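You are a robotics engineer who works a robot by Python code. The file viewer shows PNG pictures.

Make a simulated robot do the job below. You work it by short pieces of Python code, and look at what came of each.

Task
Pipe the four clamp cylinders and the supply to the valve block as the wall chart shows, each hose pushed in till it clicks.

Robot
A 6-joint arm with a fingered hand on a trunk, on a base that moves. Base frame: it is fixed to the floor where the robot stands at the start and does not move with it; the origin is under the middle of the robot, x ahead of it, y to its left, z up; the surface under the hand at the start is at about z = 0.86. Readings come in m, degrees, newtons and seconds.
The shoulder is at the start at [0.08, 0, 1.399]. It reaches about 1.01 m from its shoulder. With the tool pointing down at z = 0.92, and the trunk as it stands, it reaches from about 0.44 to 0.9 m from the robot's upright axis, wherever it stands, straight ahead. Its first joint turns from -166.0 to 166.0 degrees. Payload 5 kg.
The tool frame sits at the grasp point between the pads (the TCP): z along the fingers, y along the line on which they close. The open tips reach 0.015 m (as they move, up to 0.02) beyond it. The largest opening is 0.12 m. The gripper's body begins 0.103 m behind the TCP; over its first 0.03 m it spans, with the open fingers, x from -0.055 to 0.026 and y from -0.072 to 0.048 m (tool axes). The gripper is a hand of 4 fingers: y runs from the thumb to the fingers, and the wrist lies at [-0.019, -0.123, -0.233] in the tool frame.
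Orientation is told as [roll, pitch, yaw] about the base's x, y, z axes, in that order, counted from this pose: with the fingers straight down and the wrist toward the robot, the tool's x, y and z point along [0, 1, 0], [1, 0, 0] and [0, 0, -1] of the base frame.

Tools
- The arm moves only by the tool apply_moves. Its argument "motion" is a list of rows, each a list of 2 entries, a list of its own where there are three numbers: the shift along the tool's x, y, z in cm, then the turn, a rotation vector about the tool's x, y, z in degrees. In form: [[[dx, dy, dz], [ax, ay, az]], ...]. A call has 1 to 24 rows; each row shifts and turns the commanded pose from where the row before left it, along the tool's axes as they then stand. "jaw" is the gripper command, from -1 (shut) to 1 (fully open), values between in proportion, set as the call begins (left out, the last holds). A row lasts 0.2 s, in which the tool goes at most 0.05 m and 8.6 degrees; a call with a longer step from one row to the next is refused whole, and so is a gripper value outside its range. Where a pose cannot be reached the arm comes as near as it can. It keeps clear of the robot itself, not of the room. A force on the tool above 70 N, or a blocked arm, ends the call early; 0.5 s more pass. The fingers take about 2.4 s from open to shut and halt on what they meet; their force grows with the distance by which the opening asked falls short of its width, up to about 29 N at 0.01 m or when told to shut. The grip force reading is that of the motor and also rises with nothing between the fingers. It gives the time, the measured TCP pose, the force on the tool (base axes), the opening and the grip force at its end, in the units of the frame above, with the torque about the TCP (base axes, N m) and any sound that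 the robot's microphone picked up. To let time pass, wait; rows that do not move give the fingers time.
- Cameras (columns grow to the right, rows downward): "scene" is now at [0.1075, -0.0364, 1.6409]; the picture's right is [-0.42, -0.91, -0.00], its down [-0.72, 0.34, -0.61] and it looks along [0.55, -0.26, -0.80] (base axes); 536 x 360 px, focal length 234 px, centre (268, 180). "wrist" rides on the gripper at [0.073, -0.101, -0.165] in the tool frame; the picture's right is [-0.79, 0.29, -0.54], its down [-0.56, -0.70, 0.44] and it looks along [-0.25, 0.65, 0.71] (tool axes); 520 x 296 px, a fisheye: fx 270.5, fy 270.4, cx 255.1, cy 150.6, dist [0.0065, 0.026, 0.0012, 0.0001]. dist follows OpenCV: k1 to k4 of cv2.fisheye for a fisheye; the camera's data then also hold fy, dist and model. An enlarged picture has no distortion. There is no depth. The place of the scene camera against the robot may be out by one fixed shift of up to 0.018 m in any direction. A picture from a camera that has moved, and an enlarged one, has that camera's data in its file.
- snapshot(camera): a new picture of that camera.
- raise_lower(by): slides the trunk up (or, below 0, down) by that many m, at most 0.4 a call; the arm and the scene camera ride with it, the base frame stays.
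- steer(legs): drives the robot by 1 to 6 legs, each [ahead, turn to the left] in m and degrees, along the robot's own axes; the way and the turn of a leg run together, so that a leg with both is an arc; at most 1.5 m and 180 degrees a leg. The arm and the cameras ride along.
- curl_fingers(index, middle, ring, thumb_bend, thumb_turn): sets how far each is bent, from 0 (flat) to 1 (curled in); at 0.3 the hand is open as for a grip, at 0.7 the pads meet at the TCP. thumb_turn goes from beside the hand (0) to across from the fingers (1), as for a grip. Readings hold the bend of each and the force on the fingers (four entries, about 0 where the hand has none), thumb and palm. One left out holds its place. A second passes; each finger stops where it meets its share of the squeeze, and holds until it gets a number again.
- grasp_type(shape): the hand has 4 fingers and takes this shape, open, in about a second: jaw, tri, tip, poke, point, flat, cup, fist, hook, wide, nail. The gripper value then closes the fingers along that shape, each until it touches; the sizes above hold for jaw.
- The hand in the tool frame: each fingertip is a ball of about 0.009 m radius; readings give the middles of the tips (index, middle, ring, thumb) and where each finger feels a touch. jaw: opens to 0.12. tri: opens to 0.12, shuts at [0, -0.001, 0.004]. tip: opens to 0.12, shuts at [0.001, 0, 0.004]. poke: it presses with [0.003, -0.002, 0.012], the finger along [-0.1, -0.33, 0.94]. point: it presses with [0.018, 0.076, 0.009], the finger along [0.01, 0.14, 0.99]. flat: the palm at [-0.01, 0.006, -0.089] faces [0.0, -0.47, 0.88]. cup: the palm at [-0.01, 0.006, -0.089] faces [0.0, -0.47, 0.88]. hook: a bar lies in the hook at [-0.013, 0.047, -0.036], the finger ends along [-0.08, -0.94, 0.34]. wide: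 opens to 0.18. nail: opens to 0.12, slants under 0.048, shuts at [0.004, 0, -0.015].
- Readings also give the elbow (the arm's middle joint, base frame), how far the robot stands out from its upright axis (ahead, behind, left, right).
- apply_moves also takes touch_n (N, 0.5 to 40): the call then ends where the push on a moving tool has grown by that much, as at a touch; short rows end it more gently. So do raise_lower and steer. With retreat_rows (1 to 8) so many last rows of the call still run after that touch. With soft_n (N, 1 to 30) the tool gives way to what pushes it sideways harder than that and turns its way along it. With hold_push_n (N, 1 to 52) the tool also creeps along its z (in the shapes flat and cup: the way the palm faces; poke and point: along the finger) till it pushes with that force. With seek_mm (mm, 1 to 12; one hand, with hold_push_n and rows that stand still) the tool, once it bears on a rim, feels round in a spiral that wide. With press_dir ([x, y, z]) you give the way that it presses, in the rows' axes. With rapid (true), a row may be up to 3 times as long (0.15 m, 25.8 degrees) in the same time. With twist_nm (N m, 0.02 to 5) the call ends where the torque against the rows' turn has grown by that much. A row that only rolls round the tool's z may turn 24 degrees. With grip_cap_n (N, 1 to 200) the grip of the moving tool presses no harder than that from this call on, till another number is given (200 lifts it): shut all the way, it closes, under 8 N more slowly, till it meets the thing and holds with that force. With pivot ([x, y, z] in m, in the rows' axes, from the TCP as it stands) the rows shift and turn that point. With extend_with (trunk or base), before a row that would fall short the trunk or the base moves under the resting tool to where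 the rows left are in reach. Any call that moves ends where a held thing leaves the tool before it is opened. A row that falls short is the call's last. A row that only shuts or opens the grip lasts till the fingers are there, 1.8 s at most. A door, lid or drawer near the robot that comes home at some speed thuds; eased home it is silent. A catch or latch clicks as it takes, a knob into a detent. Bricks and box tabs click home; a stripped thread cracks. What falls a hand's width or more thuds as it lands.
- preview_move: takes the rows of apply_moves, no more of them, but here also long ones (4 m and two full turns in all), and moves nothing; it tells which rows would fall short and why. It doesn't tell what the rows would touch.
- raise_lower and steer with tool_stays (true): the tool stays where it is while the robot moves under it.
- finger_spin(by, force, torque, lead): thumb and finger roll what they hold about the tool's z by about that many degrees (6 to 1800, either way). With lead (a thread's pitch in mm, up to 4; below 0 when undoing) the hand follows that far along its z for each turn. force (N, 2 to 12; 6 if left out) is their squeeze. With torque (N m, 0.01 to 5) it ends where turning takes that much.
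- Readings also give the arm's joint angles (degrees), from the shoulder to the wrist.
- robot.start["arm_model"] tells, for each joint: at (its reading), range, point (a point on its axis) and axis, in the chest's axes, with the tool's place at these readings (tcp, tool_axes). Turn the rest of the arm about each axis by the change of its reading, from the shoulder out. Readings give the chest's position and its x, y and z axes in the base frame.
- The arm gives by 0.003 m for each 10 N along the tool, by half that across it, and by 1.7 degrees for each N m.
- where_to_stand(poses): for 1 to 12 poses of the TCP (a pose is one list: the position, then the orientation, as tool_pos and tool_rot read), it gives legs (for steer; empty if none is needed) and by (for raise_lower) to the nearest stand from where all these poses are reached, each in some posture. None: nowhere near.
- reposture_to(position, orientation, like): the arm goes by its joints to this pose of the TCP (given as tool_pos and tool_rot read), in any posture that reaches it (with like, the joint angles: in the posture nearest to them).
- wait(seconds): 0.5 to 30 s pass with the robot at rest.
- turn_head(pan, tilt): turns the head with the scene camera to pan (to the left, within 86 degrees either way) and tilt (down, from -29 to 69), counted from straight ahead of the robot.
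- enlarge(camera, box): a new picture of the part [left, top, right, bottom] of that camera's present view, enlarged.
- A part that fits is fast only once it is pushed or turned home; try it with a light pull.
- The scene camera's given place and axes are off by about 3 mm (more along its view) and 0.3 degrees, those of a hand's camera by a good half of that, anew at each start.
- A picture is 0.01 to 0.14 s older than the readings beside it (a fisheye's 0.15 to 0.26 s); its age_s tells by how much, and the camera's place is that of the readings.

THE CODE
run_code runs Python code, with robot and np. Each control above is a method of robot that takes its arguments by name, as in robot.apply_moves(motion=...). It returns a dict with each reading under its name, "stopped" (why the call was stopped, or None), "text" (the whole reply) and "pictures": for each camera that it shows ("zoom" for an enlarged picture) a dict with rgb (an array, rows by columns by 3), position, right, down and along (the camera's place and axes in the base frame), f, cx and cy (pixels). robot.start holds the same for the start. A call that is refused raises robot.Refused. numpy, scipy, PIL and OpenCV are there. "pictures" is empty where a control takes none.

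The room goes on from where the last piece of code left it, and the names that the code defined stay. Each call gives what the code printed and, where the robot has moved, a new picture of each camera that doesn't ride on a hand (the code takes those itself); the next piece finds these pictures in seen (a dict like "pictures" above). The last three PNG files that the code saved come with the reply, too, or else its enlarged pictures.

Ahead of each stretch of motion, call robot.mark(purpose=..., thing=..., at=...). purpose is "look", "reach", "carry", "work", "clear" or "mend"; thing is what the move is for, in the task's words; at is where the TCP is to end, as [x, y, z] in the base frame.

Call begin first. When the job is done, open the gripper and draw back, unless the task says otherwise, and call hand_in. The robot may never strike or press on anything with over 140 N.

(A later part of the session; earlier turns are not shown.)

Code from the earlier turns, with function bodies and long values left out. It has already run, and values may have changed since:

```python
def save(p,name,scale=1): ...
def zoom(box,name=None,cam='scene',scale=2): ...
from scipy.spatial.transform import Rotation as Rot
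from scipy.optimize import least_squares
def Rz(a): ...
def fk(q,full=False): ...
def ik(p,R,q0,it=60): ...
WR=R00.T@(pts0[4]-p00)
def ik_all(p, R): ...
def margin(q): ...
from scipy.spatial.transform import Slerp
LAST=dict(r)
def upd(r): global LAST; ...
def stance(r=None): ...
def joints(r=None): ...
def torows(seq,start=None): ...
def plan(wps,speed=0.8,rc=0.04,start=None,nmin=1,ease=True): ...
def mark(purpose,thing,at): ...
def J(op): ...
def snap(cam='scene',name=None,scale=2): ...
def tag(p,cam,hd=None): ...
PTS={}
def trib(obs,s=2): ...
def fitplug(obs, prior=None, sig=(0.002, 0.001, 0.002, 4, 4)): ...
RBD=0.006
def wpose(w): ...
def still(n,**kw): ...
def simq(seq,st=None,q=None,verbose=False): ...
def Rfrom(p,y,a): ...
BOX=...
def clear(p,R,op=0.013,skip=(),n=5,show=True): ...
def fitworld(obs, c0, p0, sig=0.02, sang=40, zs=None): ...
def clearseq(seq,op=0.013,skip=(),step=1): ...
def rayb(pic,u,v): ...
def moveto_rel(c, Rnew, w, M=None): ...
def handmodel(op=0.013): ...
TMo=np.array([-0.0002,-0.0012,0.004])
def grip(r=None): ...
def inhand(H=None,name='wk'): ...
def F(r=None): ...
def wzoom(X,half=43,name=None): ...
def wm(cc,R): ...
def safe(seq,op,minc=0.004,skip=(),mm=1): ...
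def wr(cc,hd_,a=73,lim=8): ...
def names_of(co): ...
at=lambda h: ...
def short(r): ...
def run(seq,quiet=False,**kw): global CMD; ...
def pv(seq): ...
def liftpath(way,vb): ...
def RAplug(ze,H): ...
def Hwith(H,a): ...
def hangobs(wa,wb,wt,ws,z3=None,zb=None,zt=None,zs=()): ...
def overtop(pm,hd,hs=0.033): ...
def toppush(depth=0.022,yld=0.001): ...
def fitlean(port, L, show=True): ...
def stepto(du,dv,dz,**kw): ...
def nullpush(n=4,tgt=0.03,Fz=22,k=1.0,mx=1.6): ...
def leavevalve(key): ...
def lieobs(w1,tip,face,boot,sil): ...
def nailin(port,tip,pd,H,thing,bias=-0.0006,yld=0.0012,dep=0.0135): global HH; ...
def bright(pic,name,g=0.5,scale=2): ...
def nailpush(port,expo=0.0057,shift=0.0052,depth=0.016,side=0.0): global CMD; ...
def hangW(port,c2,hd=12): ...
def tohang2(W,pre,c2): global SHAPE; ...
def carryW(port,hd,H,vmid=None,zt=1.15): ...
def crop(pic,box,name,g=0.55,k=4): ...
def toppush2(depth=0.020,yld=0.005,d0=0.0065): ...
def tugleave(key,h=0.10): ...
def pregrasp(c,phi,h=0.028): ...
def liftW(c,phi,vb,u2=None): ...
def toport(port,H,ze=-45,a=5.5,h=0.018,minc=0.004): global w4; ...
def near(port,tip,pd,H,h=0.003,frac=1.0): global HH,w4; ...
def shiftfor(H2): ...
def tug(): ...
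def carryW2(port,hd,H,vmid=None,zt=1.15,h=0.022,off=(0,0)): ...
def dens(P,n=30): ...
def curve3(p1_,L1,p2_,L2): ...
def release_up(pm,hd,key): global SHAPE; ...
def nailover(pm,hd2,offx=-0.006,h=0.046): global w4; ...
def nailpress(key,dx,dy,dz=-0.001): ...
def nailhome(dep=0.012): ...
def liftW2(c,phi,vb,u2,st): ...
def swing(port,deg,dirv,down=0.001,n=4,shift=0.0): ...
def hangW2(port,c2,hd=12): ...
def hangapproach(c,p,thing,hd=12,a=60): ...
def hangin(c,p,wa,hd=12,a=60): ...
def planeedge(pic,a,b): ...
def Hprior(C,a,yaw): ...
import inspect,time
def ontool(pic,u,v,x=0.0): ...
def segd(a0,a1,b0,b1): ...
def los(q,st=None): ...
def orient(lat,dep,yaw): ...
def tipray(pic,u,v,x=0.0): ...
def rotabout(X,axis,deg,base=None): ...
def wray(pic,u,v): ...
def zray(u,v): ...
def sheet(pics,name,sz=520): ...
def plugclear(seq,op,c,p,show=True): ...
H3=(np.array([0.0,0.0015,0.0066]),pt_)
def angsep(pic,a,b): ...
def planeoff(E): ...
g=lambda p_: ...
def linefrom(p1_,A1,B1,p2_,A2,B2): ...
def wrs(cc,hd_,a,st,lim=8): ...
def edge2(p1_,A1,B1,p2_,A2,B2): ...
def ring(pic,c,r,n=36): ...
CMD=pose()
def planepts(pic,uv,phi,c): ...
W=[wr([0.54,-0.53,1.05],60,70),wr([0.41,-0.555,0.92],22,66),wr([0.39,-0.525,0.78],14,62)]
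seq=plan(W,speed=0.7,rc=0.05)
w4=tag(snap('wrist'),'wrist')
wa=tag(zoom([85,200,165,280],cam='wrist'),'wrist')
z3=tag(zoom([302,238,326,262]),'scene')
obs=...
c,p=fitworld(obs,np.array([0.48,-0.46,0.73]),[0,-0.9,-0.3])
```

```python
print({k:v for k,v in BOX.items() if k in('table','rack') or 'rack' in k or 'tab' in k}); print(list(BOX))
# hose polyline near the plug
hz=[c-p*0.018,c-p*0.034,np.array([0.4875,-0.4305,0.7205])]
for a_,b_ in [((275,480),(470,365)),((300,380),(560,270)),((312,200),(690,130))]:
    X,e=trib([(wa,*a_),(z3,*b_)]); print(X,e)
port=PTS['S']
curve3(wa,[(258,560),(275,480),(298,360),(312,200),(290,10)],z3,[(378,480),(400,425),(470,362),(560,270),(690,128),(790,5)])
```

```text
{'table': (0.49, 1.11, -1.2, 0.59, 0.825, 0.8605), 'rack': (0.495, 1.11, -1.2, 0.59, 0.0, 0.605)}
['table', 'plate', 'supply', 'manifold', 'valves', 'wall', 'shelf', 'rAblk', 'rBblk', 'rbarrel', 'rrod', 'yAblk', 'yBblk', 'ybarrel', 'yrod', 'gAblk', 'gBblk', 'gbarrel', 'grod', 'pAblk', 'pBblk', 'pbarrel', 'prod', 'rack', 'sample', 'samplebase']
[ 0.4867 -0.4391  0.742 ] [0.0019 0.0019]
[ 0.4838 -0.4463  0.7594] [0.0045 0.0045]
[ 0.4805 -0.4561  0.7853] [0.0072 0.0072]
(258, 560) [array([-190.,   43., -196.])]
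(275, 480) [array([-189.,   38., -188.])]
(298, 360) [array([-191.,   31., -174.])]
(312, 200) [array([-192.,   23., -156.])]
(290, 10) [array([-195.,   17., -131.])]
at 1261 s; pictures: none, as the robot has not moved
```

```python
S0=PTS['S']
hose=np.array([c-p*0.018,c-p*0.034,[0.4875,-0.4305,0.7195]]+[S0+np.array(x)/1000 for x in ([-190,43,-196],[-189,38,-188],[-191,31,-174],[-192,23,-156],[-195,17,-131])]+[[0.482,-0.468,0.83],[0.487,-0.4747,0.863]])
HP=np.vstack([np.linspace(a_,b_,max(2,int(np.linalg.norm(a_-b_)/0.003))) for a_,b_ in zip(hose,hose[1:])])
def hclear(P_,R_,op):
    S,N=handmodel(op); X=S[:,:3]@R_.T+P_; d=np.linalg.norm(X[:,None]-HP[None],axis=2)-S[:,3:4]-0.002
    k,j=np.unravel_index(d.argmin(),d.shape); return round(d.min()*1000),N[k]
upv=np.array([0,0,1.])-p*p[2]; upv/=np.linalg.norm(upv); uu=np.cross(p,upv); uu*=np.sign(uu[0])
def Rroll(rho,a):
    e=np.cos(np.radians(rho))*upv+np.sin(np.radians(rho))*uu; return Rfrom(p,np.cross(p,e),a)
def bestm(P_,R_,st):
    Rc=Rz(st[2]); so=[q for q in ik_all(Rc.T@(P_-[st[0],st[1],st[3]]),Rc.T@R_) if q[2]>2]
    if not so: return -99,None
    q=max(so,key=margin); return round(margin(q),1),np.round(q)
st=stance()
for a in (62,72):
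  for rho in range(30,241,15):
    R_=Rroll(rho,a); P_=c-R_@TMo; d,n1,n2=clear(P_,R_,0.028,show=False)
    print(a,rho,'room %.0f %s-%s'%(d*1000,n1,n2),'hose',hclear(P_,R_,0.028),hclear(P_,R_,0.012),'wrist',np.round(P_+R_@WR,2),bestm(P_,R_,st))
```

```text
62 30 room -32 wrist-rack hose (13, np.str_('index')) (7, np.str_('index')) wrist [ 0.51 -0.21  0.63] (10.2, array([ -79.,   22.,   20.,  -97., -105., -156.]))
62 45 room -21 wrist-rack hose (13, np.str_('index')) (7, np.str_('index')) wrist [ 0.47 -0.21  0.62] (17.8, array([-77.,  10.,  38.,  70.,  97.,   5.]))
62 60 room 22 wrist-rack hose (9, np.str_('index')) (7, np.str_('index')) wrist [ 0.42 -0.22  0.63] (29.2, array([-74.,   2.,  52.,  61.,  86.,  -9.]))
62 75 room 57 cam-rack hose (2, np.str_('index')) (1, np.str_('index')) wrist [ 0.38 -0.23  0.65] (43.7, array([-69.,  -6.,  64.,  52.,  71., -19.]))
62 90 room 63 index-table hose (-5, np.str_('index')) (-5, np.str_('index')) wrist [ 0.34 -0.24  0.67] (54.0, array([-63., -12.,  75.,  44.,  54., -28.]))
62 105 room 52 palm-table hose (-11, np.str_('index')) (-10, np.str_('index')) wrist [ 0.32 -0.26  0.71] (49.6, array([-56., -16.,  85.,  35.,  36., -33.]))
62 120 room 41 palm-table hose (-7, np.str_('index')) (-9, np.str_('index')) wrist [ 0.3  -0.28  0.75] (47.2, array([-50., -19.,  94.,  22.,  17., -33.]))
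62 135 room 30 curled-table hose (-14, np.str_('middle')) (-11, np.str_('middle')) wrist [ 0.3  -0.3   0.79] (45.8, array([ -46.,  -19.,  101.,   78.,   -4., -101.]))
62 150 room 13 curled-table hose (-12, np.str_('curled')) (-12, np.str_('curled')) wrist [ 0.31 -0.32  0.83] (39.9, array([-44., -18., 107.,  26., -20., -59.]))
62 165 room -2 palm-table hose (-4, np.str_('curled')) (-4, np.str_('curled')) wrist [ 0.33 -0.34  0.87] (36.0, array([-45., -14., 111.,  16., -37., -59.]))
62 180 room -12 palm-table hose (-8, np.str_('curled')) (-8, np.str_('curled')) wrist [ 0.36 -0.35  0.9 ] (34.5, array([-47., -10., 113.,   9., -53., -63.]))
62 195 room -21 palm-table hose (0, np.str_('curled')) (0, np.str_('curled')) wrist [ 0.4  -0.36  0.92] (35.5, array([-50.,  -4., 112.,   2., -67., -67.]))
62 210 room -23 palm-table hose (3, np.str_('thumb')) (-1, np.str_('thumb')) wrist [ 0.44 -0.36  0.94] (35.7, array([-54.,   1., 108.,  -4., -79., -73.]))
62 225 room -27 wrist-table hose (-6, np.str_('thumb')) (-10, np.str_('thumb')) wrist [ 0.49 -0.36  0.94] (26.1, array([-58.,   6., 103., -11., -89., -79.]))
62 240 room -34 wrist-table hose (-13, np.str_('thumb')) (-11, np.str_('thumb')) wrist [ 0.53 -0.35  0.94] (18.9, array([-62.,  11.,  95., -18., -96., -86.]))
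72 30 room 4 wrist-rack hose (13, np.str_('index')) (7, np.str_('index')) wrist [ 0.53 -0.2   0.66] (12.5, array([-80.,  15.,  41.,  88., 103.,   6.]))
72 45 room -5 wrist-rack hose (9, np.str_('index')) (6, np.str_('index')) wrist [ 0.49 -0.2   0.65] (18.0, array([-80.,   9.,  48.,  79.,  97.,  -8.]))
72 60 room 10 wrist-rack hose (3, np.str_('index')) (1, np.str_('index')) wrist [ 0.45 -0.21  0.65] (26.6, array([-78.,   2.,  56.,  71.,  88., -21.]))
72 75 room 44 wrist-rack hose (-4, np.str_('index')) (-5, np.str_('index')) wrist [ 0.41 -0.21  0.66] (38.1, array([-75.,  -4.,  65.,  64.,  77., -33.]))
72 90 room 53 palm-table hose (-11, np.str_('index')) (-10, np.str_('index')) wrist [ 0.38 -0.22  0.68] (52.0, array([-71.,  -9.,  74.,  58.,  63., -44.]))
72 105 room 46 palm-table hose (-9, np.str_('index')) (-11, np.str_('index')) wrist [ 0.35 -0.24  0.71] (51.9, array([-65., -14.,  83.,  54.,  47., -55.]))
72 120 room 40 palm-table hose (-6, np.str_('middle')) (-5, np.str_('index')) wrist [ 0.33 -0.25  0.74] (48.8, array([-60., -17.,  91.,  54.,  30., -68.]))
72 135 room 27 curled-table hose (-8, np.str_('middle')) (-9, np.str_('middle')) wrist [ 0.32 -0.27  0.77] (47.3, array([ -55.,  -19.,   98., -111.,  -14.,   84.]))
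72 150 room 14 palm-table hose (-10, np.str_('curled')) (-10, np.str_('curled')) wrist [ 0.33 -0.29  0.81] (42.7, array([-52., -18., 104., -29., -11., -10.]))
72 165 room 4 palm-table hose (-13, np.str_('curled')) (-13, np.str_('curled')) wrist [ 0.34 -0.3   0.84] (38.2, array([-51., -17., 109.,  -3., -25., -47.]))
72 180 room -2 palm-table hose (-11, np.str_('curled')) (-11, np.str_('curled')) wrist [ 0.36 -0.32  0.87] (35.6, array([-51., -13., 111.,  -1., -41., -60.]))
72 195 room -13 palm-table hose (-5, np.str_('curled')) (-5, np.str_('curled')) wrist [ 0.39 -0.33  0.9 ] (35.1, array([-53.,  -9., 112.,  -4., -56., -68.]))
72 210 room -22 palm-table hose (7, np.str_('thumb')) (3, np.str_('thumb')) wrist [ 0.42 -0.33  0.92] (36.7, array([-56.,  -4., 110.,  -7., -69., -76.]))
72 225 room -30 wrist-table hose (-1, np.str_('thumb')) (-4, np.str_('thumb')) wrist [ 0.46 -0.33  0.93] (35.3, array([-59.,   1., 107., -12., -80., -84.]))
72 240 room -40 wrist-table hose (-10, np.str_('thumb')) (-12, np.str_('thumb')) wrist [ 0.5  -0.33  0.93] (26.5, array([-62.,   5., 101., -18., -88., -92.]))
at 1261 s; pictures: none, as the robot has not moved
```

```python
rho,a=70,62
Rg=Rroll(rho,a); e=np.cos(np.radians(rho))*upv+np.sin(np.radians(rho))*uu; cg=c-0.002*p
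pre=wm(cg-e*0.06,Rg); pre2=wm(cg-e*0.028,Rg)
q0=joints(); print(q0); m_,qg=bestm(*pre,stance()); print(m_,qg)
st=stance(); Rc=Rz(st[2]); cc_=np.array([st[0],st[1],st[3]])
def fkb(q):
    pp,RR=fk(q)[:2]; return Rc@pp+cc_,Rc@RR
qg=ik(Rc.T@(pre[0]-cc_),Rc.T@pre[1],qg)[0]
for t in np.linspace(0,1,11):
    P_,R_=fkb(q0+(qg-q0)*t); d,n1,n2=clear(P_,R_,0.06,show=False); print(round(t,1),np.round(P_,3),np.round(R_[:,2],2),np.round(R_[:,1],2),'%.0f %s-%s'%(d*1000,n1,n2),hclear(P_,R_,0.06))
seq=plan([pre],speed=0.7); print(len(seq)); simq(seq,verbose=True)
```

```text
[-18.7  -5.5 122.1  20.  -75.8  16. ]
38.3 [-68.  -9.  61.  52.  77. -11.]
0.0 [ 0.389 -0.528  0.782] [ 0.46  0.12 -0.88] [ 0.25 -0.97 -0.  ] 82 index-table (97, np.str_('ttip'))
0.1 [ 0.442 -0.54   0.774] [ 0.54  0.04 -0.84] [ 0.29 -0.95  0.14] 35 index-table (60, np.str_('ttip'))
0.2 [ 0.488 -0.545  0.768] [ 0.63 -0.04 -0.78] [ 0.28 -0.92  0.28] 2 index-table (38, np.str_('thumb'))
0.3 [ 0.524 -0.544  0.762] [ 0.7  -0.12 -0.7 ] [ 0.24 -0.89  0.39] -12 index-table (21, np.str_('thumb'))
0.4 [ 0.547 -0.539  0.754] [ 0.76 -0.2  -0.62] [ 0.17 -0.86  0.49] -13 index-table (9, np.str_('thumb'))
0.5 [ 0.558 -0.532  0.744] [ 0.78 -0.3  -0.54] [ 0.08 -0.82  0.57] -8 palm-table (-5, np.str_('thumb'))
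0.6 [ 0.556 -0.522  0.731] [ 0.78 -0.4  -0.47] [-0.01 -0.77  0.63] 11 palm-table (-13, np.str_('thumb'))
0.7 [ 0.541 -0.51   0.717] [ 0.75 -0.51 -0.41] [-0.11 -0.72  0.69] 34 palm-table (-12, np.str_('thumb'))
0.8 [ 0.515 -0.496  0.703] [ 0.7  -0.62 -0.35] [-0.2  -0.64  0.74] 58 ttip-rack (9, np.str_('thumb'))
0.9 [ 0.478 -0.479  0.691] [ 0.61 -0.73 -0.29] [-0.27 -0.54  0.8 ] 44 ttip-rack (30, np.str_('index'))
1.0 [ 0.432 -0.458  0.684] [ 0.51 -0.83 -0.22] [-0.31 -0.42  0.85] 55 ttip-rack (54, np.str_('itip'))
14
[ 0.39  -0.526  0.779] [-19.  -7. 122.  19. -72.  16.] 0.0
[ 0.393 -0.521  0.772] [-21. -11. 123.  18. -63.  16.] 0.0
[ 0.396 -0.515  0.764] [-24. -16. 122.  15. -52.  18.] 0.0
[ 0.4   -0.509  0.756] [-27. -19. 121.  11. -41.  22.] 0.0
[ 0.403 -0.504  0.748] [-31. -22. 118.   2. -29.  30.] 0.0
[ 0.407 -0.498  0.74 ] [-36. -24. 114. -18. -19.  50.] 0.0
[ 0.411 -0.492  0.732] [-41. -25. 110. -60. -16.  92.] 0.0
[ 0.414 -0.486  0.724] [-46. -24. 104. -96. -21. 130.] 0.0
[ 0.418 -0.481  0.716] [ -52.  -23.   98. -112.  -32.  146.] 0.0
[ 0.421 -0.475  0.708] [ -57.  -21.   90. -120.  -43.  155.] 0.0
[ 0.425 -0.469  0.7  ] [ -61.  -18.   82. -124.  -54.  160.] 0.0
[ 0.429 -0.463  0.692] [ -65.  -14.   72. -127.  -66.  165.] 0.0
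[ 0.431 -0.459  0.686] [ -67.  -10.   64. -128.  -74.  168.] 0.0
[ 0.432 -0.458  0.684] [ -68.   -9.   61. -128.  -77.  169.] 0.0
at 1261 s; pictures: none, as the robot has not moved
```

```python
def pvt(seq):
    rows=torows(seq,CMD)
    if len(rows)>24: rows=torows(seq[1::2] if len(seq)%2==0 else seq[::2],CMD)
    print(robot.preview_move(motion=rows[:24])['text'][:600])
seqA=plan([pre,pre2],speed=0.7); print(simq(seqA)); pvt(seqA)
sl=Slerp([0,1],Rot.from_matrix([CMD[1],Rg]))
mid=(np.array([0.42,-0.56,0.72]),sl(0.55).as_matrix())
seqB=plan([mid,pre,pre2],speed=0.7); simq(seqB,verbose=True); pvt(seqB)
print(LAST['text'][-700:])
```

```text
{'n': 15, 'margin': 4.3, 'err': 0.0, 'step': 39.5, 'elbowz': 9.0, 'wristz': 0.971, 'wall': 0.573, 'q': array([ -70.1,   -6.4,   60.8, -126.3,  -76.7,  165.9])}
would fall short: row 4, 5, 6, 7, 8, 9, 10, 11, 12, 13, 14 (row 4: the arm would meet the robot's body; short by 0.008 m and 4.0 degrees; another posture of the arm reaches the last pose; with extend_with the robot looks for a place from which the rows are in reach)
fingertips at the last pose, as now bent (base frame): [[0.229, -0.626, 0.756], [0.208, -0.627, 0.745], [0.214, -0.54, 0.683], [0.281, -0.587, 0.632]]
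[ 0.39  -0.529  0.778] [-19.  -7. 122.  20. -72.  16.] 0.0
[ 0.394 -0.533  0.771] [-20. -10. 121.  18. -64.  16.] 0.0
[ 0.398 -0.538  0.762] [-22. -12. 119.  16. -53.  17.] 0.0
[ 0.403 -0.543  0.753] [-24. -14. 117.  14. -42.  18.] 0.0
[ 0.408 -0.548  0.744] [-27. -16. 113.   9. -31.  22.] 0.0
[ 0.412 -0.552  0.735] [-30. -17. 109.   0. -21.  31.] 0.0
[ 0.417 -0.556  0.726] [-32. -17. 104. -26. -12.  57.] 0.0
[ 0.42  -0.55   0.718] [-36. -17.  99. -90. -11. 122.] 0.0
[ 0.423 -0.535  0.711] [ -42.  -18.   94. -119.  -22.  151.] 0.0
[ 0.425 -0.517  0.705] [ -48.  -18.   88. -126.  -34.  160.] 0.0
[ 0.427 -0.499  0.698] [ -54.  -16.   81. -128.  -48.  163.] 0.0
[ 0.429 -0.481  0.692] [ -61.  -14.   73. -129.  -61.  166.] 0.0
[ 0.434 -0.462  0.686] [ -67.  -10.   64. -128.  -74.  168.] 0.0
[ 0.455 -0.459  0.691] [ -70.   -7.   61. -127.  -77.  167.] 0.0
[ 0.462 -0.46   0.694] [ -70.   -6.   61. -126.  -77.  166.] 0.0
every row is in reach
fingertips at the last pose, as now bent (base frame): [[0.229, -0.626, 0.756], [0.208, -0.627, 0.745], [0.214, -0.54, 0.683], [0.281, -0.587, 0.632]]
.0, -0.1, -98.4]
ft_force: [0.4, 0.2, 0.1]
wrist_torque: [0.0, -0.01, -0.01]
opening: 0.1103
gripper_force: 0.1
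shape: tri
bend: [0.32, 0.35, 0.95, 0.33, 0.97]
finger forces: [0.0, 0.1, 0.0, 0.0, 0.0, 0.1]
fingertips: [[0.0112, 0.0663, 0.0049], [-0.0123, 0.0602, 0.0047], [-0.0331, -0.0086, -0.0652], [0.0009, -0.0683, 0.0033]]
joint angles: [-18.7, -5.5, 0.0, 122.1, 20.0, -75.8, 16.0]
elbow: [0.0718, -0.1774, 0.8628]
trunk travel left (down, up): [-0.549, 0.291]
robot x, y, heading: [0.1046, -0.1041, -113.0]
stands out: [0.568, 0.296, 0.338, 0.338]
chest position: [0.1022, -0.104, 1.2699]
chest axes: [[-0.391, -0.9204, 0.0], [0.9204, -0.391, 0.0], [0.0, 0.0, 1.0]]
head pan, tilt: [64.0, 46.9]
at 1261 s; pictures: scene
```

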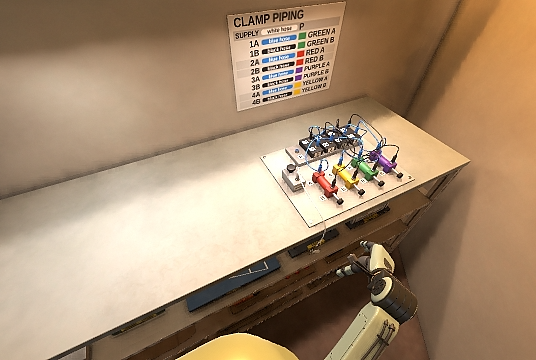

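```python
def wristpath(qa,qb,wps,n,st=None,ease=True):
    st=st or stance(); Rc=Rz(st[2]); cc_=np.array([st[0],st[1],st[3]])
    pts=np.array(wps); ts=np.linspace(0,1,len(pts)); 
    from scipy.interpolate import CubicSpline
    cs=CubicSpline(ts,pts,bc_type='natural'); q=np.array(qa,float); out=[]; qs=[]
    T=np.linspace(0,1,n+1)[1:]
    if ease: T=0.5*T+0.5*(3*T**2-2*T**3)
    for t in T:
        qw=qa[3:]+(qb[3:]-qa[3:])*t; X=Rc.T@(cs(t)-cc_)
        s=least_squares(lambda x:fk(np.r_[x,qw])[0]-X,q[:3],x_scale=10,xtol=1e-12,ftol=1e-12,gtol=1e-14); q=np.r_[s.x,qw]; pp,RR=fk(q)[:2]; out.append((Rc@pp+cc_,Rc@RR)); qs.append(q)
    return out,np.array(qs)
q0=ik(Rc.T@(CMD[0]-cc_),Rc.T@CMD[1],joints())[0]
qg2=ik(Rc.T@(pre2[0]-cc_),Rc.T@pre2[1],qg)[0]; print(qg2)
seqC,qs=wristpath(q0,qg2,[CMD[0],[0.41,-0.555,0.745],[0.425,-0.535,0.705],pre2[0]],18)
prev=CMD
for (P_,R_),q in zip(seqC,qs):
    d,n1,n2=clear(P_,R_,0.05,show=False); print(np.round(P_,3),np.round(q),'%.1f deg'%np.degrees(Rot.from_matrix(prev[1].T@R_).magnitude()),'%.0f %s-%s'%(d*1000,n1,n2),hclear(P_,R_,0.04)); prev=(P_,R_)
pvt(seqC)
for sg in (1,-1):
    pvt(seqC+[(seqC[-1][0],seqC[-1][1]@Rot.from_euler('y',sg*k,degrees=True).as_matrix()) for k in (8,16,24)])
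```

```text
[-70.0163  -6.3799  60.8276  53.6457  76.6443 -14.0574]
[ 0.391 -0.53   0.78 ] [-19.  -7. 122.  21. -71.  16.] 3.0 deg 83 itip-table (97, np.str_('ttip'))
[ 0.394 -0.535  0.776] [-19.  -9. 121.  22. -65.  14.] 3.7 deg 82 itip-table (97, np.str_('ttip'))
[ 0.397 -0.54   0.77 ] [-19. -11. 119.  24. -58.  13.] 4.2 deg 81 itip-table (97, np.str_('ttip'))
[ 0.401 -0.545  0.764] [-19. -12. 117.  26. -49.  11.] 4.6 deg 81 itip-table (98, np.str_('ttip'))
[ 0.405 -0.55   0.757] [-20. -14. 114.  28. -40.   9.] 4.8 deg 82 index-table (99, np.str_('ttip'))
[ 0.408 -0.554  0.75 ] [-21. -15. 111.  30. -31.   7.] 5.0 deg 83 index-table (100, np.str_('thumb'))
[ 0.411 -0.556  0.741] [-24. -16. 107.  32. -21.   5.] 5.0 deg 86 index-table (100, np.str_('thumb'))
[ 0.414 -0.555  0.732] [-26. -17. 103.  34. -10.   3.] 4.9 deg 90 index-table (98, np.str_('ttip'))
[ 0.416 -0.553  0.723] [-30. -17.  99.  37.   0.   1.] 4.8 deg 94 index-table (92, np.str_('thumb'))
[ 0.419 -0.547  0.715] [-34. -17.  94.  39.  11.  -1.] 4.7 deg 98 index-table (85, np.str_('thumb'))
[ 0.423 -0.539  0.708] [-39. -17.  90.  41.  21.  -3.] 4.5 deg 89 ttip-rack (76, np.str_('thumb'))
[ 0.428 -0.529  0.702] [-44. -16.  85.  44.  31.  -5.] 4.3 deg 80 ttip-rack (67, np.str_('thumb'))
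[ 0.434 -0.517  0.699] [-49. -15.  81.  46.  41.  -7.] 4.1 deg 73 ttip-rack (57, np.str_('thumb'))
[ 0.44  -0.503  0.697] [-54. -14.  77.  48.  50.  -9.] 3.8 deg 66 ttip-rack (49, np.str_('thumb'))
[ 0.447 -0.491  0.695] [-59. -12.  72.  50.  58. -10.] 3.6 deg 61 ttip-rack (42, np.str_('thumb'))
[ 0.453 -0.479  0.695] [-64. -10.  68.  51.  66. -12.] 3.2 deg 57 ttip-rack (37, np.str_('ttip'))
[ 0.458 -0.468  0.694] [-67.  -8.  64.  53.  72. -13.] 2.9 deg 54 ttip-rack (32, np.str_('ttip'))
[ 0.462 -0.46   0.694] [-70.  -6.  61.  54.  77. -14.] 2.4 deg 52 ttip-rack (25, np.str_('itip'))
would fall short: row 8, 9, 10, 11, 12, 13, 14, 15, 16, 17, 18 (row 8: the arm would meet the robot's body; short by 0.005 m and 3.0 degrees; another posture of the arm reaches the last pose; with extend_with the robot looks for a place from which the rows are in reach)
fingertips at the last pose, as now bent (base frame): [[0.229, -0.626, 0.756], [0.208, -0.626, 0.745], [0.214, -0.54, 0.683], [0.281, -0.587, 0.632]]
would fall short: row 8, 9, 10, 11, 12, 13, 14, 15, 16, 17, 18 (row 8: the arm would meet the robot's body; short by 0.005 m and 3.0 degrees; another posture of the arm reaches the last pose; with extend_with the robot looks for a place from which the rows are in reach)
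fingertips at the last pose, as now bent (base frame): [[0.228, -0.621, 0.757], [0.211, -0.63, 0.745], [0.196, -0.559, 0.668], [0.281, -0.587, 0.633]]
would fall short: row 8, 9, 10, 11, 12, 13, 14, 15, 16, 17, 18, 19, 20, 21 (row 8: the arm would meet the robot's body; short by 0.005 m and 3.0 degrees; another posture of the arm reaches the last pose; with extend_with the robot looks for a place from which the rows are in reach)
fingertips at the last pose, as now bent (base frame): [[0.227, -0.63, 0.753], [0.207, -0.622, 0.745], [0.238, -0.531, 0.699], [0.28, -0.587, 0.632]]
at 1261 s; pictures: scene
```

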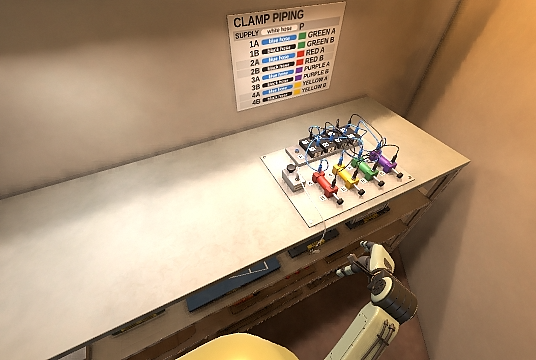

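```python
seqC,qs=wristpath(q0,qg2,[CMD[0],[0.428,-0.568,0.745],[0.445,-0.548,0.705],pre2[0]],14)
prev=CMD
for (P_,R_),q in zip(seqC,qs):
    d,n1,n2=clear(P_,R_,0.05,show=False); print(np.round(P_,3),np.round(q),'%.1f deg'%np.degrees(Rot.from_matrix(prev[1].T@R_).magnitude()),'%.0f %s-%s'%(d*1000,n1,n2),hclear(P_,R_,0.04)); prev=(P_,R_)
pvt(seqC); plugclear(seqC[6:],0.03,c,p)
# which wrist posture does the arm take? a roll that only the straight-through posture reaches
qq=qs[-1].copy(); ext=[]
for k in (8,16,24): qq2=qq.copy(); qq2[5]+=k; ext.append(fkb(qq2))
pvt(seqC+ext)
```

```text
[ 0.394 -0.533  0.779] [-19.  -7. 121.  21. -69.  15.] 3.9 deg 80 index-table (95, np.str_('ttip'))
[ 0.402 -0.542  0.773] [-19.  -9. 119.  23. -61.  14.] 5.0 deg 75 index-table (94, np.str_('ttip'))
[ 0.411 -0.552  0.765] [-20. -10. 116.  25. -51.  11.] 5.7 deg 71 index-table (95, np.str_('ttip'))
[ 0.419 -0.561  0.756] [-21. -12. 112.  28. -39.   9.] 6.2 deg 69 index-table (95, np.str_('thumb'))
[ 0.427 -0.567  0.746] [-24. -13. 107.  31. -26.   7.] 6.4 deg 69 index-table (95, np.str_('thumb'))
[ 0.434 -0.57   0.735] [-27. -13. 101.  34. -13.   4.] 6.4 deg 72 index-table (93, np.str_('thumb'))
[ 0.438 -0.568  0.723] [-31. -14.  96.  37.   0.   1.] 6.3 deg 78 index-table (87, np.str_('thumb'))
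[ 0.442 -0.56   0.712] [-36. -14.  90.  40.  14.  -1.] 6.1 deg 84 ttip-rack (75, np.str_('thumb'))
[ 0.445 -0.546  0.704] [-42. -13.  85.  43.  27.  -4.] 5.8 deg 73 ttip-rack (62, np.str_('thumb'))
[ 0.449 -0.529  0.699] [-49. -13.  79.  45.  40.  -7.] 5.4 deg 65 ttip-rack (50, np.str_('thumb'))
[ 0.453 -0.509  0.696] [-55. -11.  74.  48.  51.  -9.] 5.0 deg 60 ttip-rack (40, np.str_('thumb'))
[ 0.457 -0.49   0.695] [-61. -10.  69.  50.  62. -11.] 4.5 deg 56 ttip-rack (35, np.str_('thumb'))
[ 0.46  -0.473  0.694] [-66.  -8.  65.  52.  70. -13.] 3.9 deg 54 ttip-rack (32, np.str_('ttip'))
[ 0.462 -0.46   0.694] [-70.  -6.  61.  54.  77. -14.] 3.1 deg 52 ttip-rack (25, np.str_('itip'))
every row is in reach
fingertips at the last pose, as now bent (base frame): [[0.229, -0.626, 0.756], [0.209, -0.627, 0.745], [0.214, -0.54, 0.683], [0.281, -0.587, 0.632]]
[(70, np.str_('ttip'), np.int64(8)), (58, np.str_('thumb'), np.int64(8)), (45, np.str_('thumb'), np.int64(7)), (34, np.str_('ttip'), np.int64(8)), (23, np.str_('ttip'), np.int64(8)), (17, np.str_('ttip'), np.int64(7)), (17, np.str_('ttip'), np.int64(5)), (15, np.str_('itip'), np.int64(2))]
every row is in reach
fingertips at the last pose, as now bent (base frame): [[0.217, -0.622, 0.762], [0.203, -0.626, 0.745], [0.22, -0.541, 0.682], [0.307, -0.58, 0.664]]
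at 1261 s; pictures: scene
```

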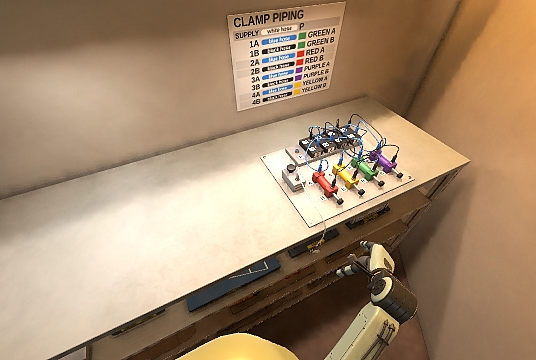

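```python
mark('reach','free end of the white hose',cg)
r=run(seqC+[seqC[-1]],jaw=J(0.028)); grip(r); time.sleep(0.35)
w4=tag(snap('wrist'),'wrist'); save(w4,'w.png',2)
wa=wzoom(c,45); bright(wa,'wa.png'); z3=tag(zoom([300,236,332,268]),'scene'); bright(z3,'z3.png')
```

```text
t 1265.0 p [ 0.4606 -0.4598  0.691 ] F [0.5 0.1 0.2] grip 0.0 q [-69.7  -6.   60.   53.5  76.8 -13.3] stop: None []
  err mm [-1.8  0.  -2.7] deg 0.42
  t 1265.0 open 27.9 ff 0.0 0.0 0.1 palm 0.0 grip 0.0 | [11.4 23.4  5.2] | [-10.5  23.2   5.4] | [  0.8 -24.3   4.9]  []
at 1265 s; pictures: scene, w.png, wa.png, z3.png
```

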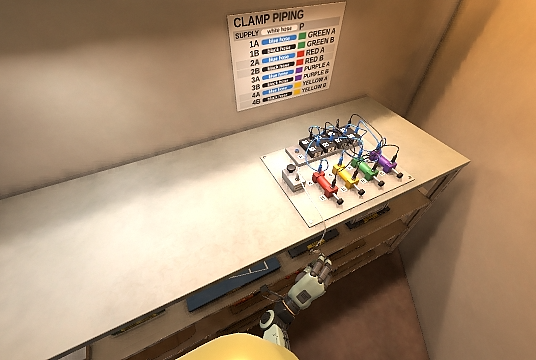

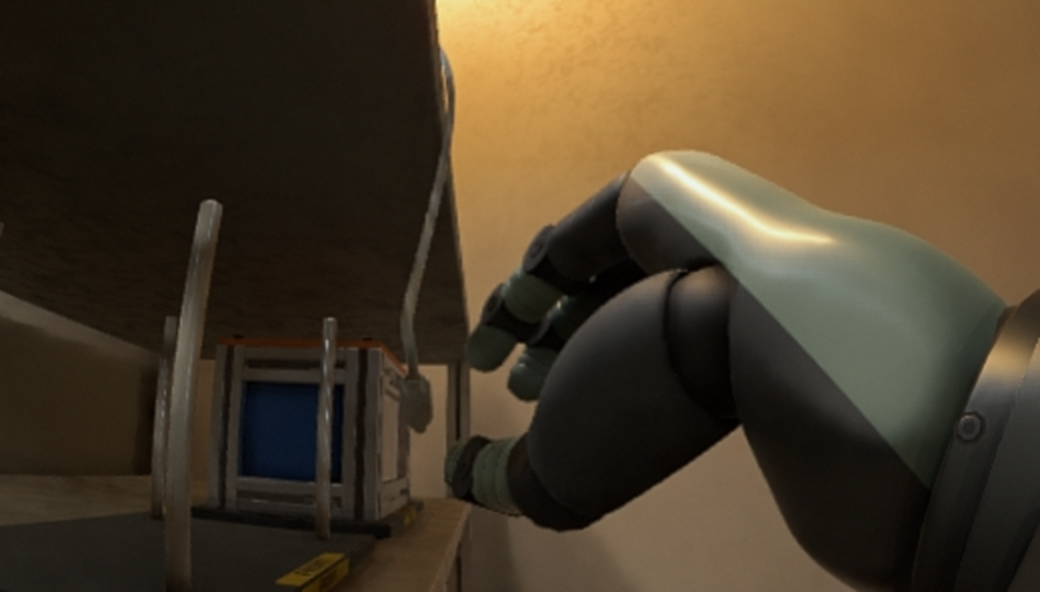

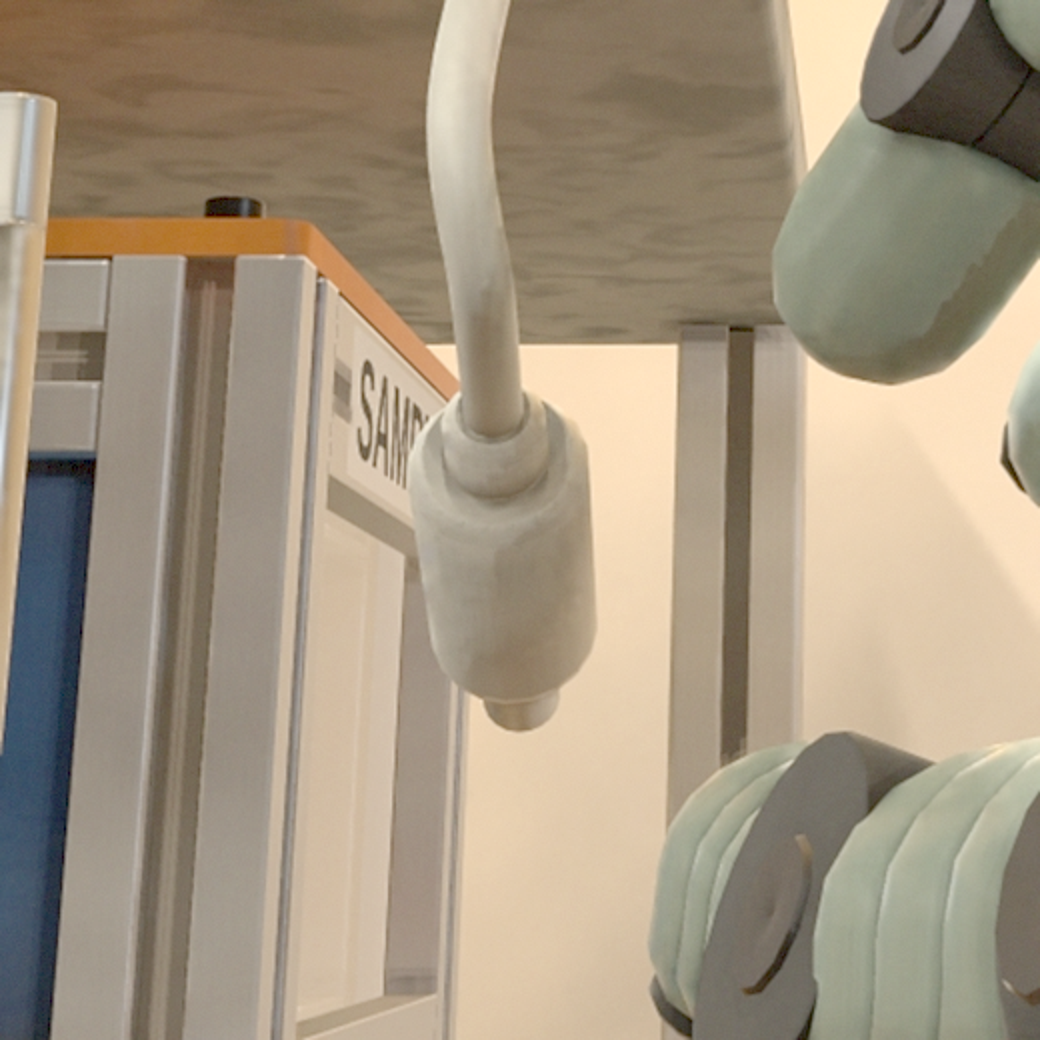

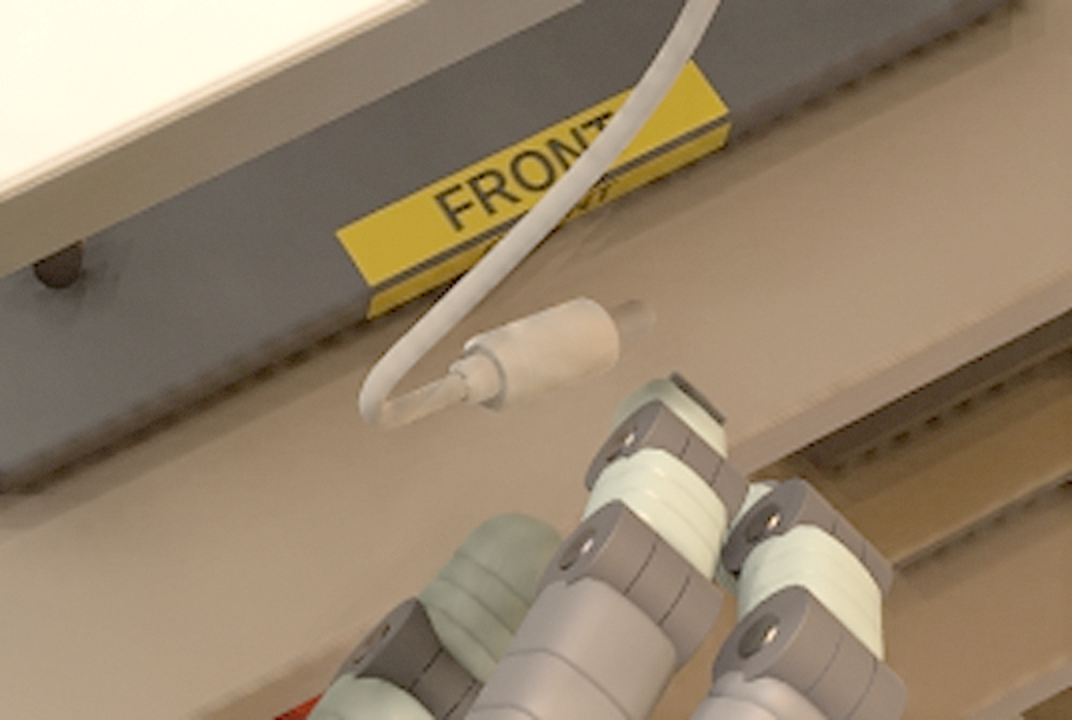

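```python
obs2=hangobs(wa,(494,412),(521,697),[(412,500),(428,620),(590,470),(596,620)],z3,(463,383),(643,314),[(520,319),(570,299),(540,390),(600,368)])
c1,p1=fitworld(obs2,c,p); c2,p2=fitworld(obs2+obs[:6],c,p)
P_,R_=wpose(wa); print(R_.T@(c1-P_),R_.T@p1,R_.T@(c2-P_),R_.T@p2)
print('cam',rayb(wa,0,0)[0])
```

```text
C [ 0.4936 -0.4688  0.6962] p [ 0.0601 -0.9281 -0.3673] az -86.3 el -21.6 sd mm [0.6 0.9 0.8] deg [0.3 0.4] maxres 2.2
C [ 0.4938 -0.4678  0.6959] p [ 0.0577 -0.9237 -0.3787] az -86.4 el -22.3 sd mm [0.5 0.6 0.7] deg [0.3 0.3] maxres 2.4
[ 0.0242 -0.0037  0.0201] [-0.4671  0.0591  0.8822] [ 0.0246 -0.0045  0.0195] [-0.4728  0.0484  0.8798]
cam [ 0.4669 -0.2547  0.6751]
at 1265 s; pictures: none, as the robot has not moved
```

```python
c,p=(c1+c2)/2,(p1+p2)/np.linalg.norm(p1+p2)
Rg=Rfrom(p,R_[:,1],63); e=np.cross(Rg[:,1],p); cg=c-0.002*p+e*0.0012
tg=moveto_rel(cg,Rg,wa,TMo); print(tg[0]-CMD[0])
seq=plan([tg],speed=0.2); print(simq(seq)); clearseq(seq,0.028); print([hclear(*s_,0.028) for s_ in seq]); pv(seq)
r=run(seq+[seq[-1]]); time.sleep(0.35); grip(r)
w4=tag(snap('wrist'),'wrist'); wk=inhand(H3,'wk'); z3=tag(zoom([300,236,332,268]),'scene'); bright(z3,'z3.png')
```

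```text
[ 0.0298 -0.0009  0.0067]
{'n': 6, 'margin': 33.6, 'err': 0.0, 'step': 1.4, 'elbowz': 9.0, 'wristz': 0.629, 'wall': 0.707, 'q': array([-72.5,  -0.9,  54.4,  54.4,  81.4, -16.1])}
  min clearance 39 mm wrist-rack at row 5 of 6
[(20, np.str_('itip')), (16, np.str_('itip')), (13, np.str_('itip')), (7, np.str_('index')), (2, np.str_('index')), (0, np.str_('index'))]
every row is in reach
t 1266.5 p [ 0.4929 -0.4607  0.6976] F [ 0.2 -0.4 -0.4] grip 0.0 q [-72.1  -0.5  53.6  54.   81.4 -15.2] stop: None []
  err mm [ 0.6  0.  -2.8] deg 0.56
  t 1266.5 open 27.9 ff 0.0 0.0 0.0 palm 0.0 grip 0.0 | [11.4 23.4  5.2] | [-10.5  23.2   5.4] | [  0.8 -24.3   4.9]  []
at 1267 s; pictures: scene, wk.png, wko.png, z3.png
```

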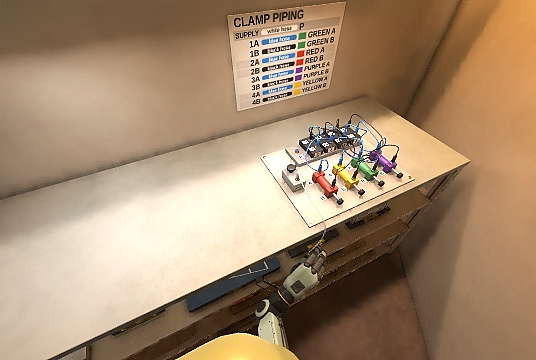

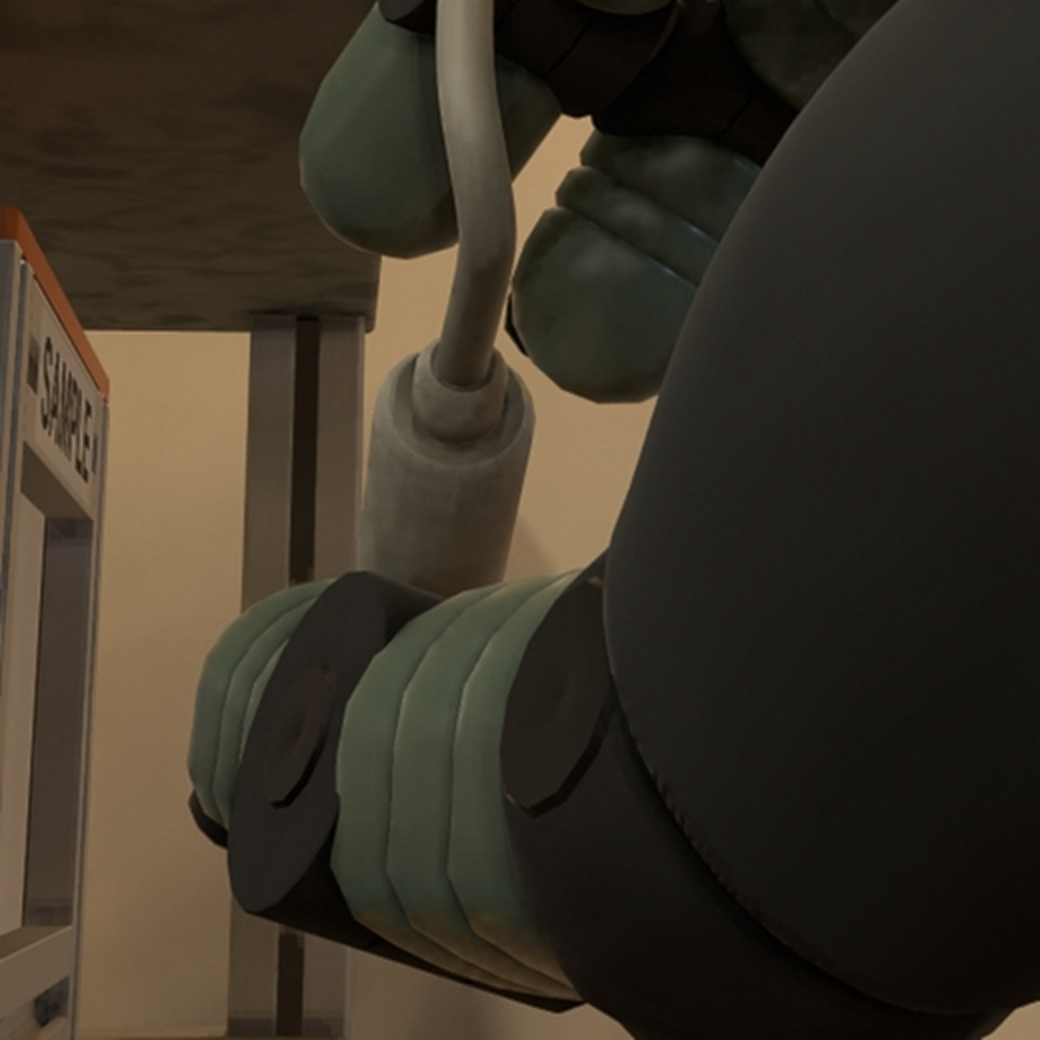

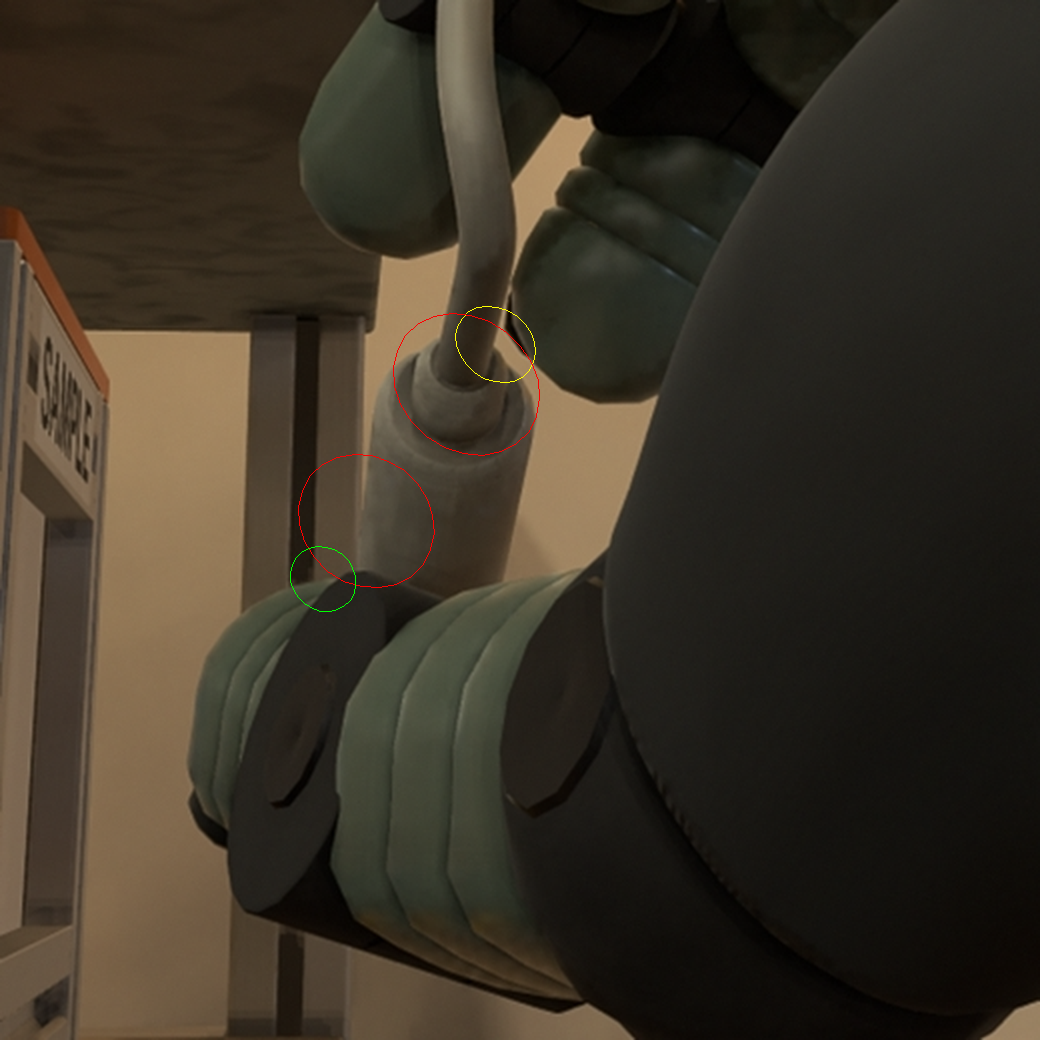

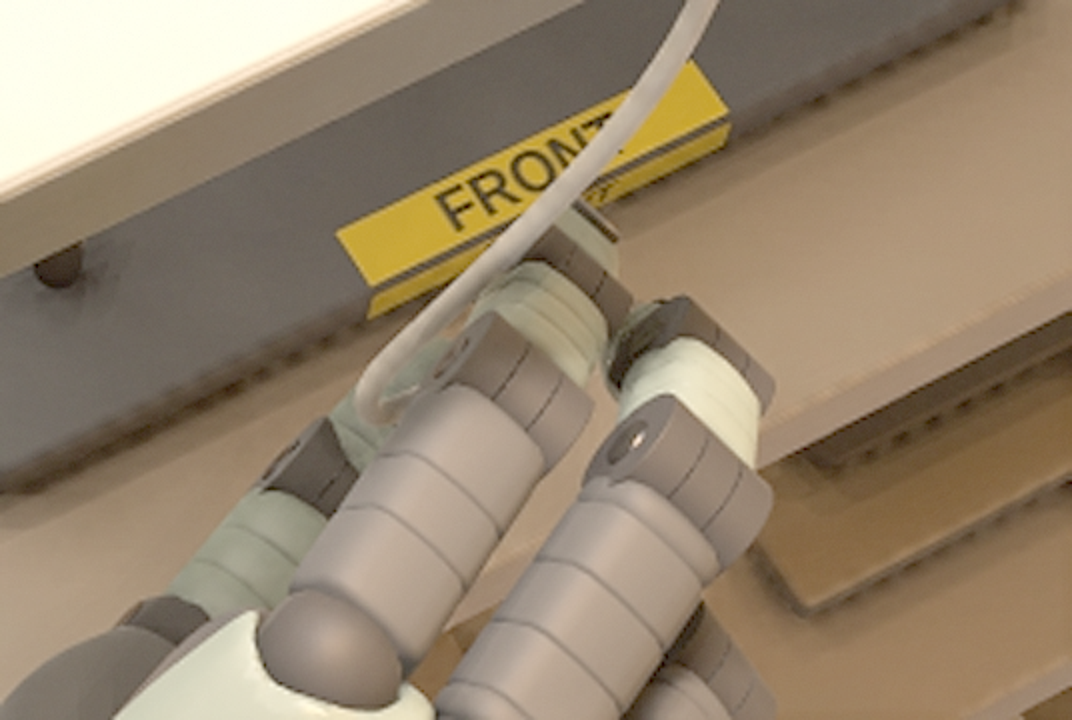

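```python
Hh=fitplug([(wk,wpose(wk),'pt',465,365,0.0),(wk,wpose(wk),'sil',371,430,RBD),(wk,wpose(wk),'sil',359,550,RBD),(wk,wpose(wk),'sil',535,420,RBD),(wk,wpose(wk),'sil',506,565,RBD)],prior=(np.array([-0.002,-0.001,0.0055]),np.array([-0.454,0,0.891])))
sh=CMD[1][:,0]*-0.0008
r=run([(CMD[0]+sh,CMD[1])]*4,jaw=J(0.0032),grip_cap_n=7); r=still(3); grip(r); print(F(r))
time.sleep(0.3); w4=tag(snap('wrist'),'wrist'); wk=inhand(H3,'wk')
```

```text
C [-0.0024 -0.0012  0.005 ] a 61.5 yaw -0.3 res [-0.3 -0.2 -0.1 -0.4 -0.1 -0.2 -0.3  0.1  0.8  0.2  0.1  0.5]
t 1268.7 p [ 0.4912 -0.4609  0.6975] F [ 0.3 -0.1 -0.5] grip 1.8 q [-71.9  -0.6  53.3  53.9  81.4 -14.9] stop: None []
  err mm [-0.4  0.2 -2.6] deg 0.47
  t 1269.5 open 2.1 ff 1.7 0.9 2.1 palm 0.0 grip 1.2 | [11.5  9.1  4.7] d [-4.2 -5.6 -1.4] | [-10.4  10.1   4.8] d [ 4.7 -5.5  5.3] | [ -0.4 -13.8   4.9] d [ 1.3  8.  -0.6]  []
[0.2 0.1 0.2]
at 1270 s; pictures: scene, wk.png, wko.png
```

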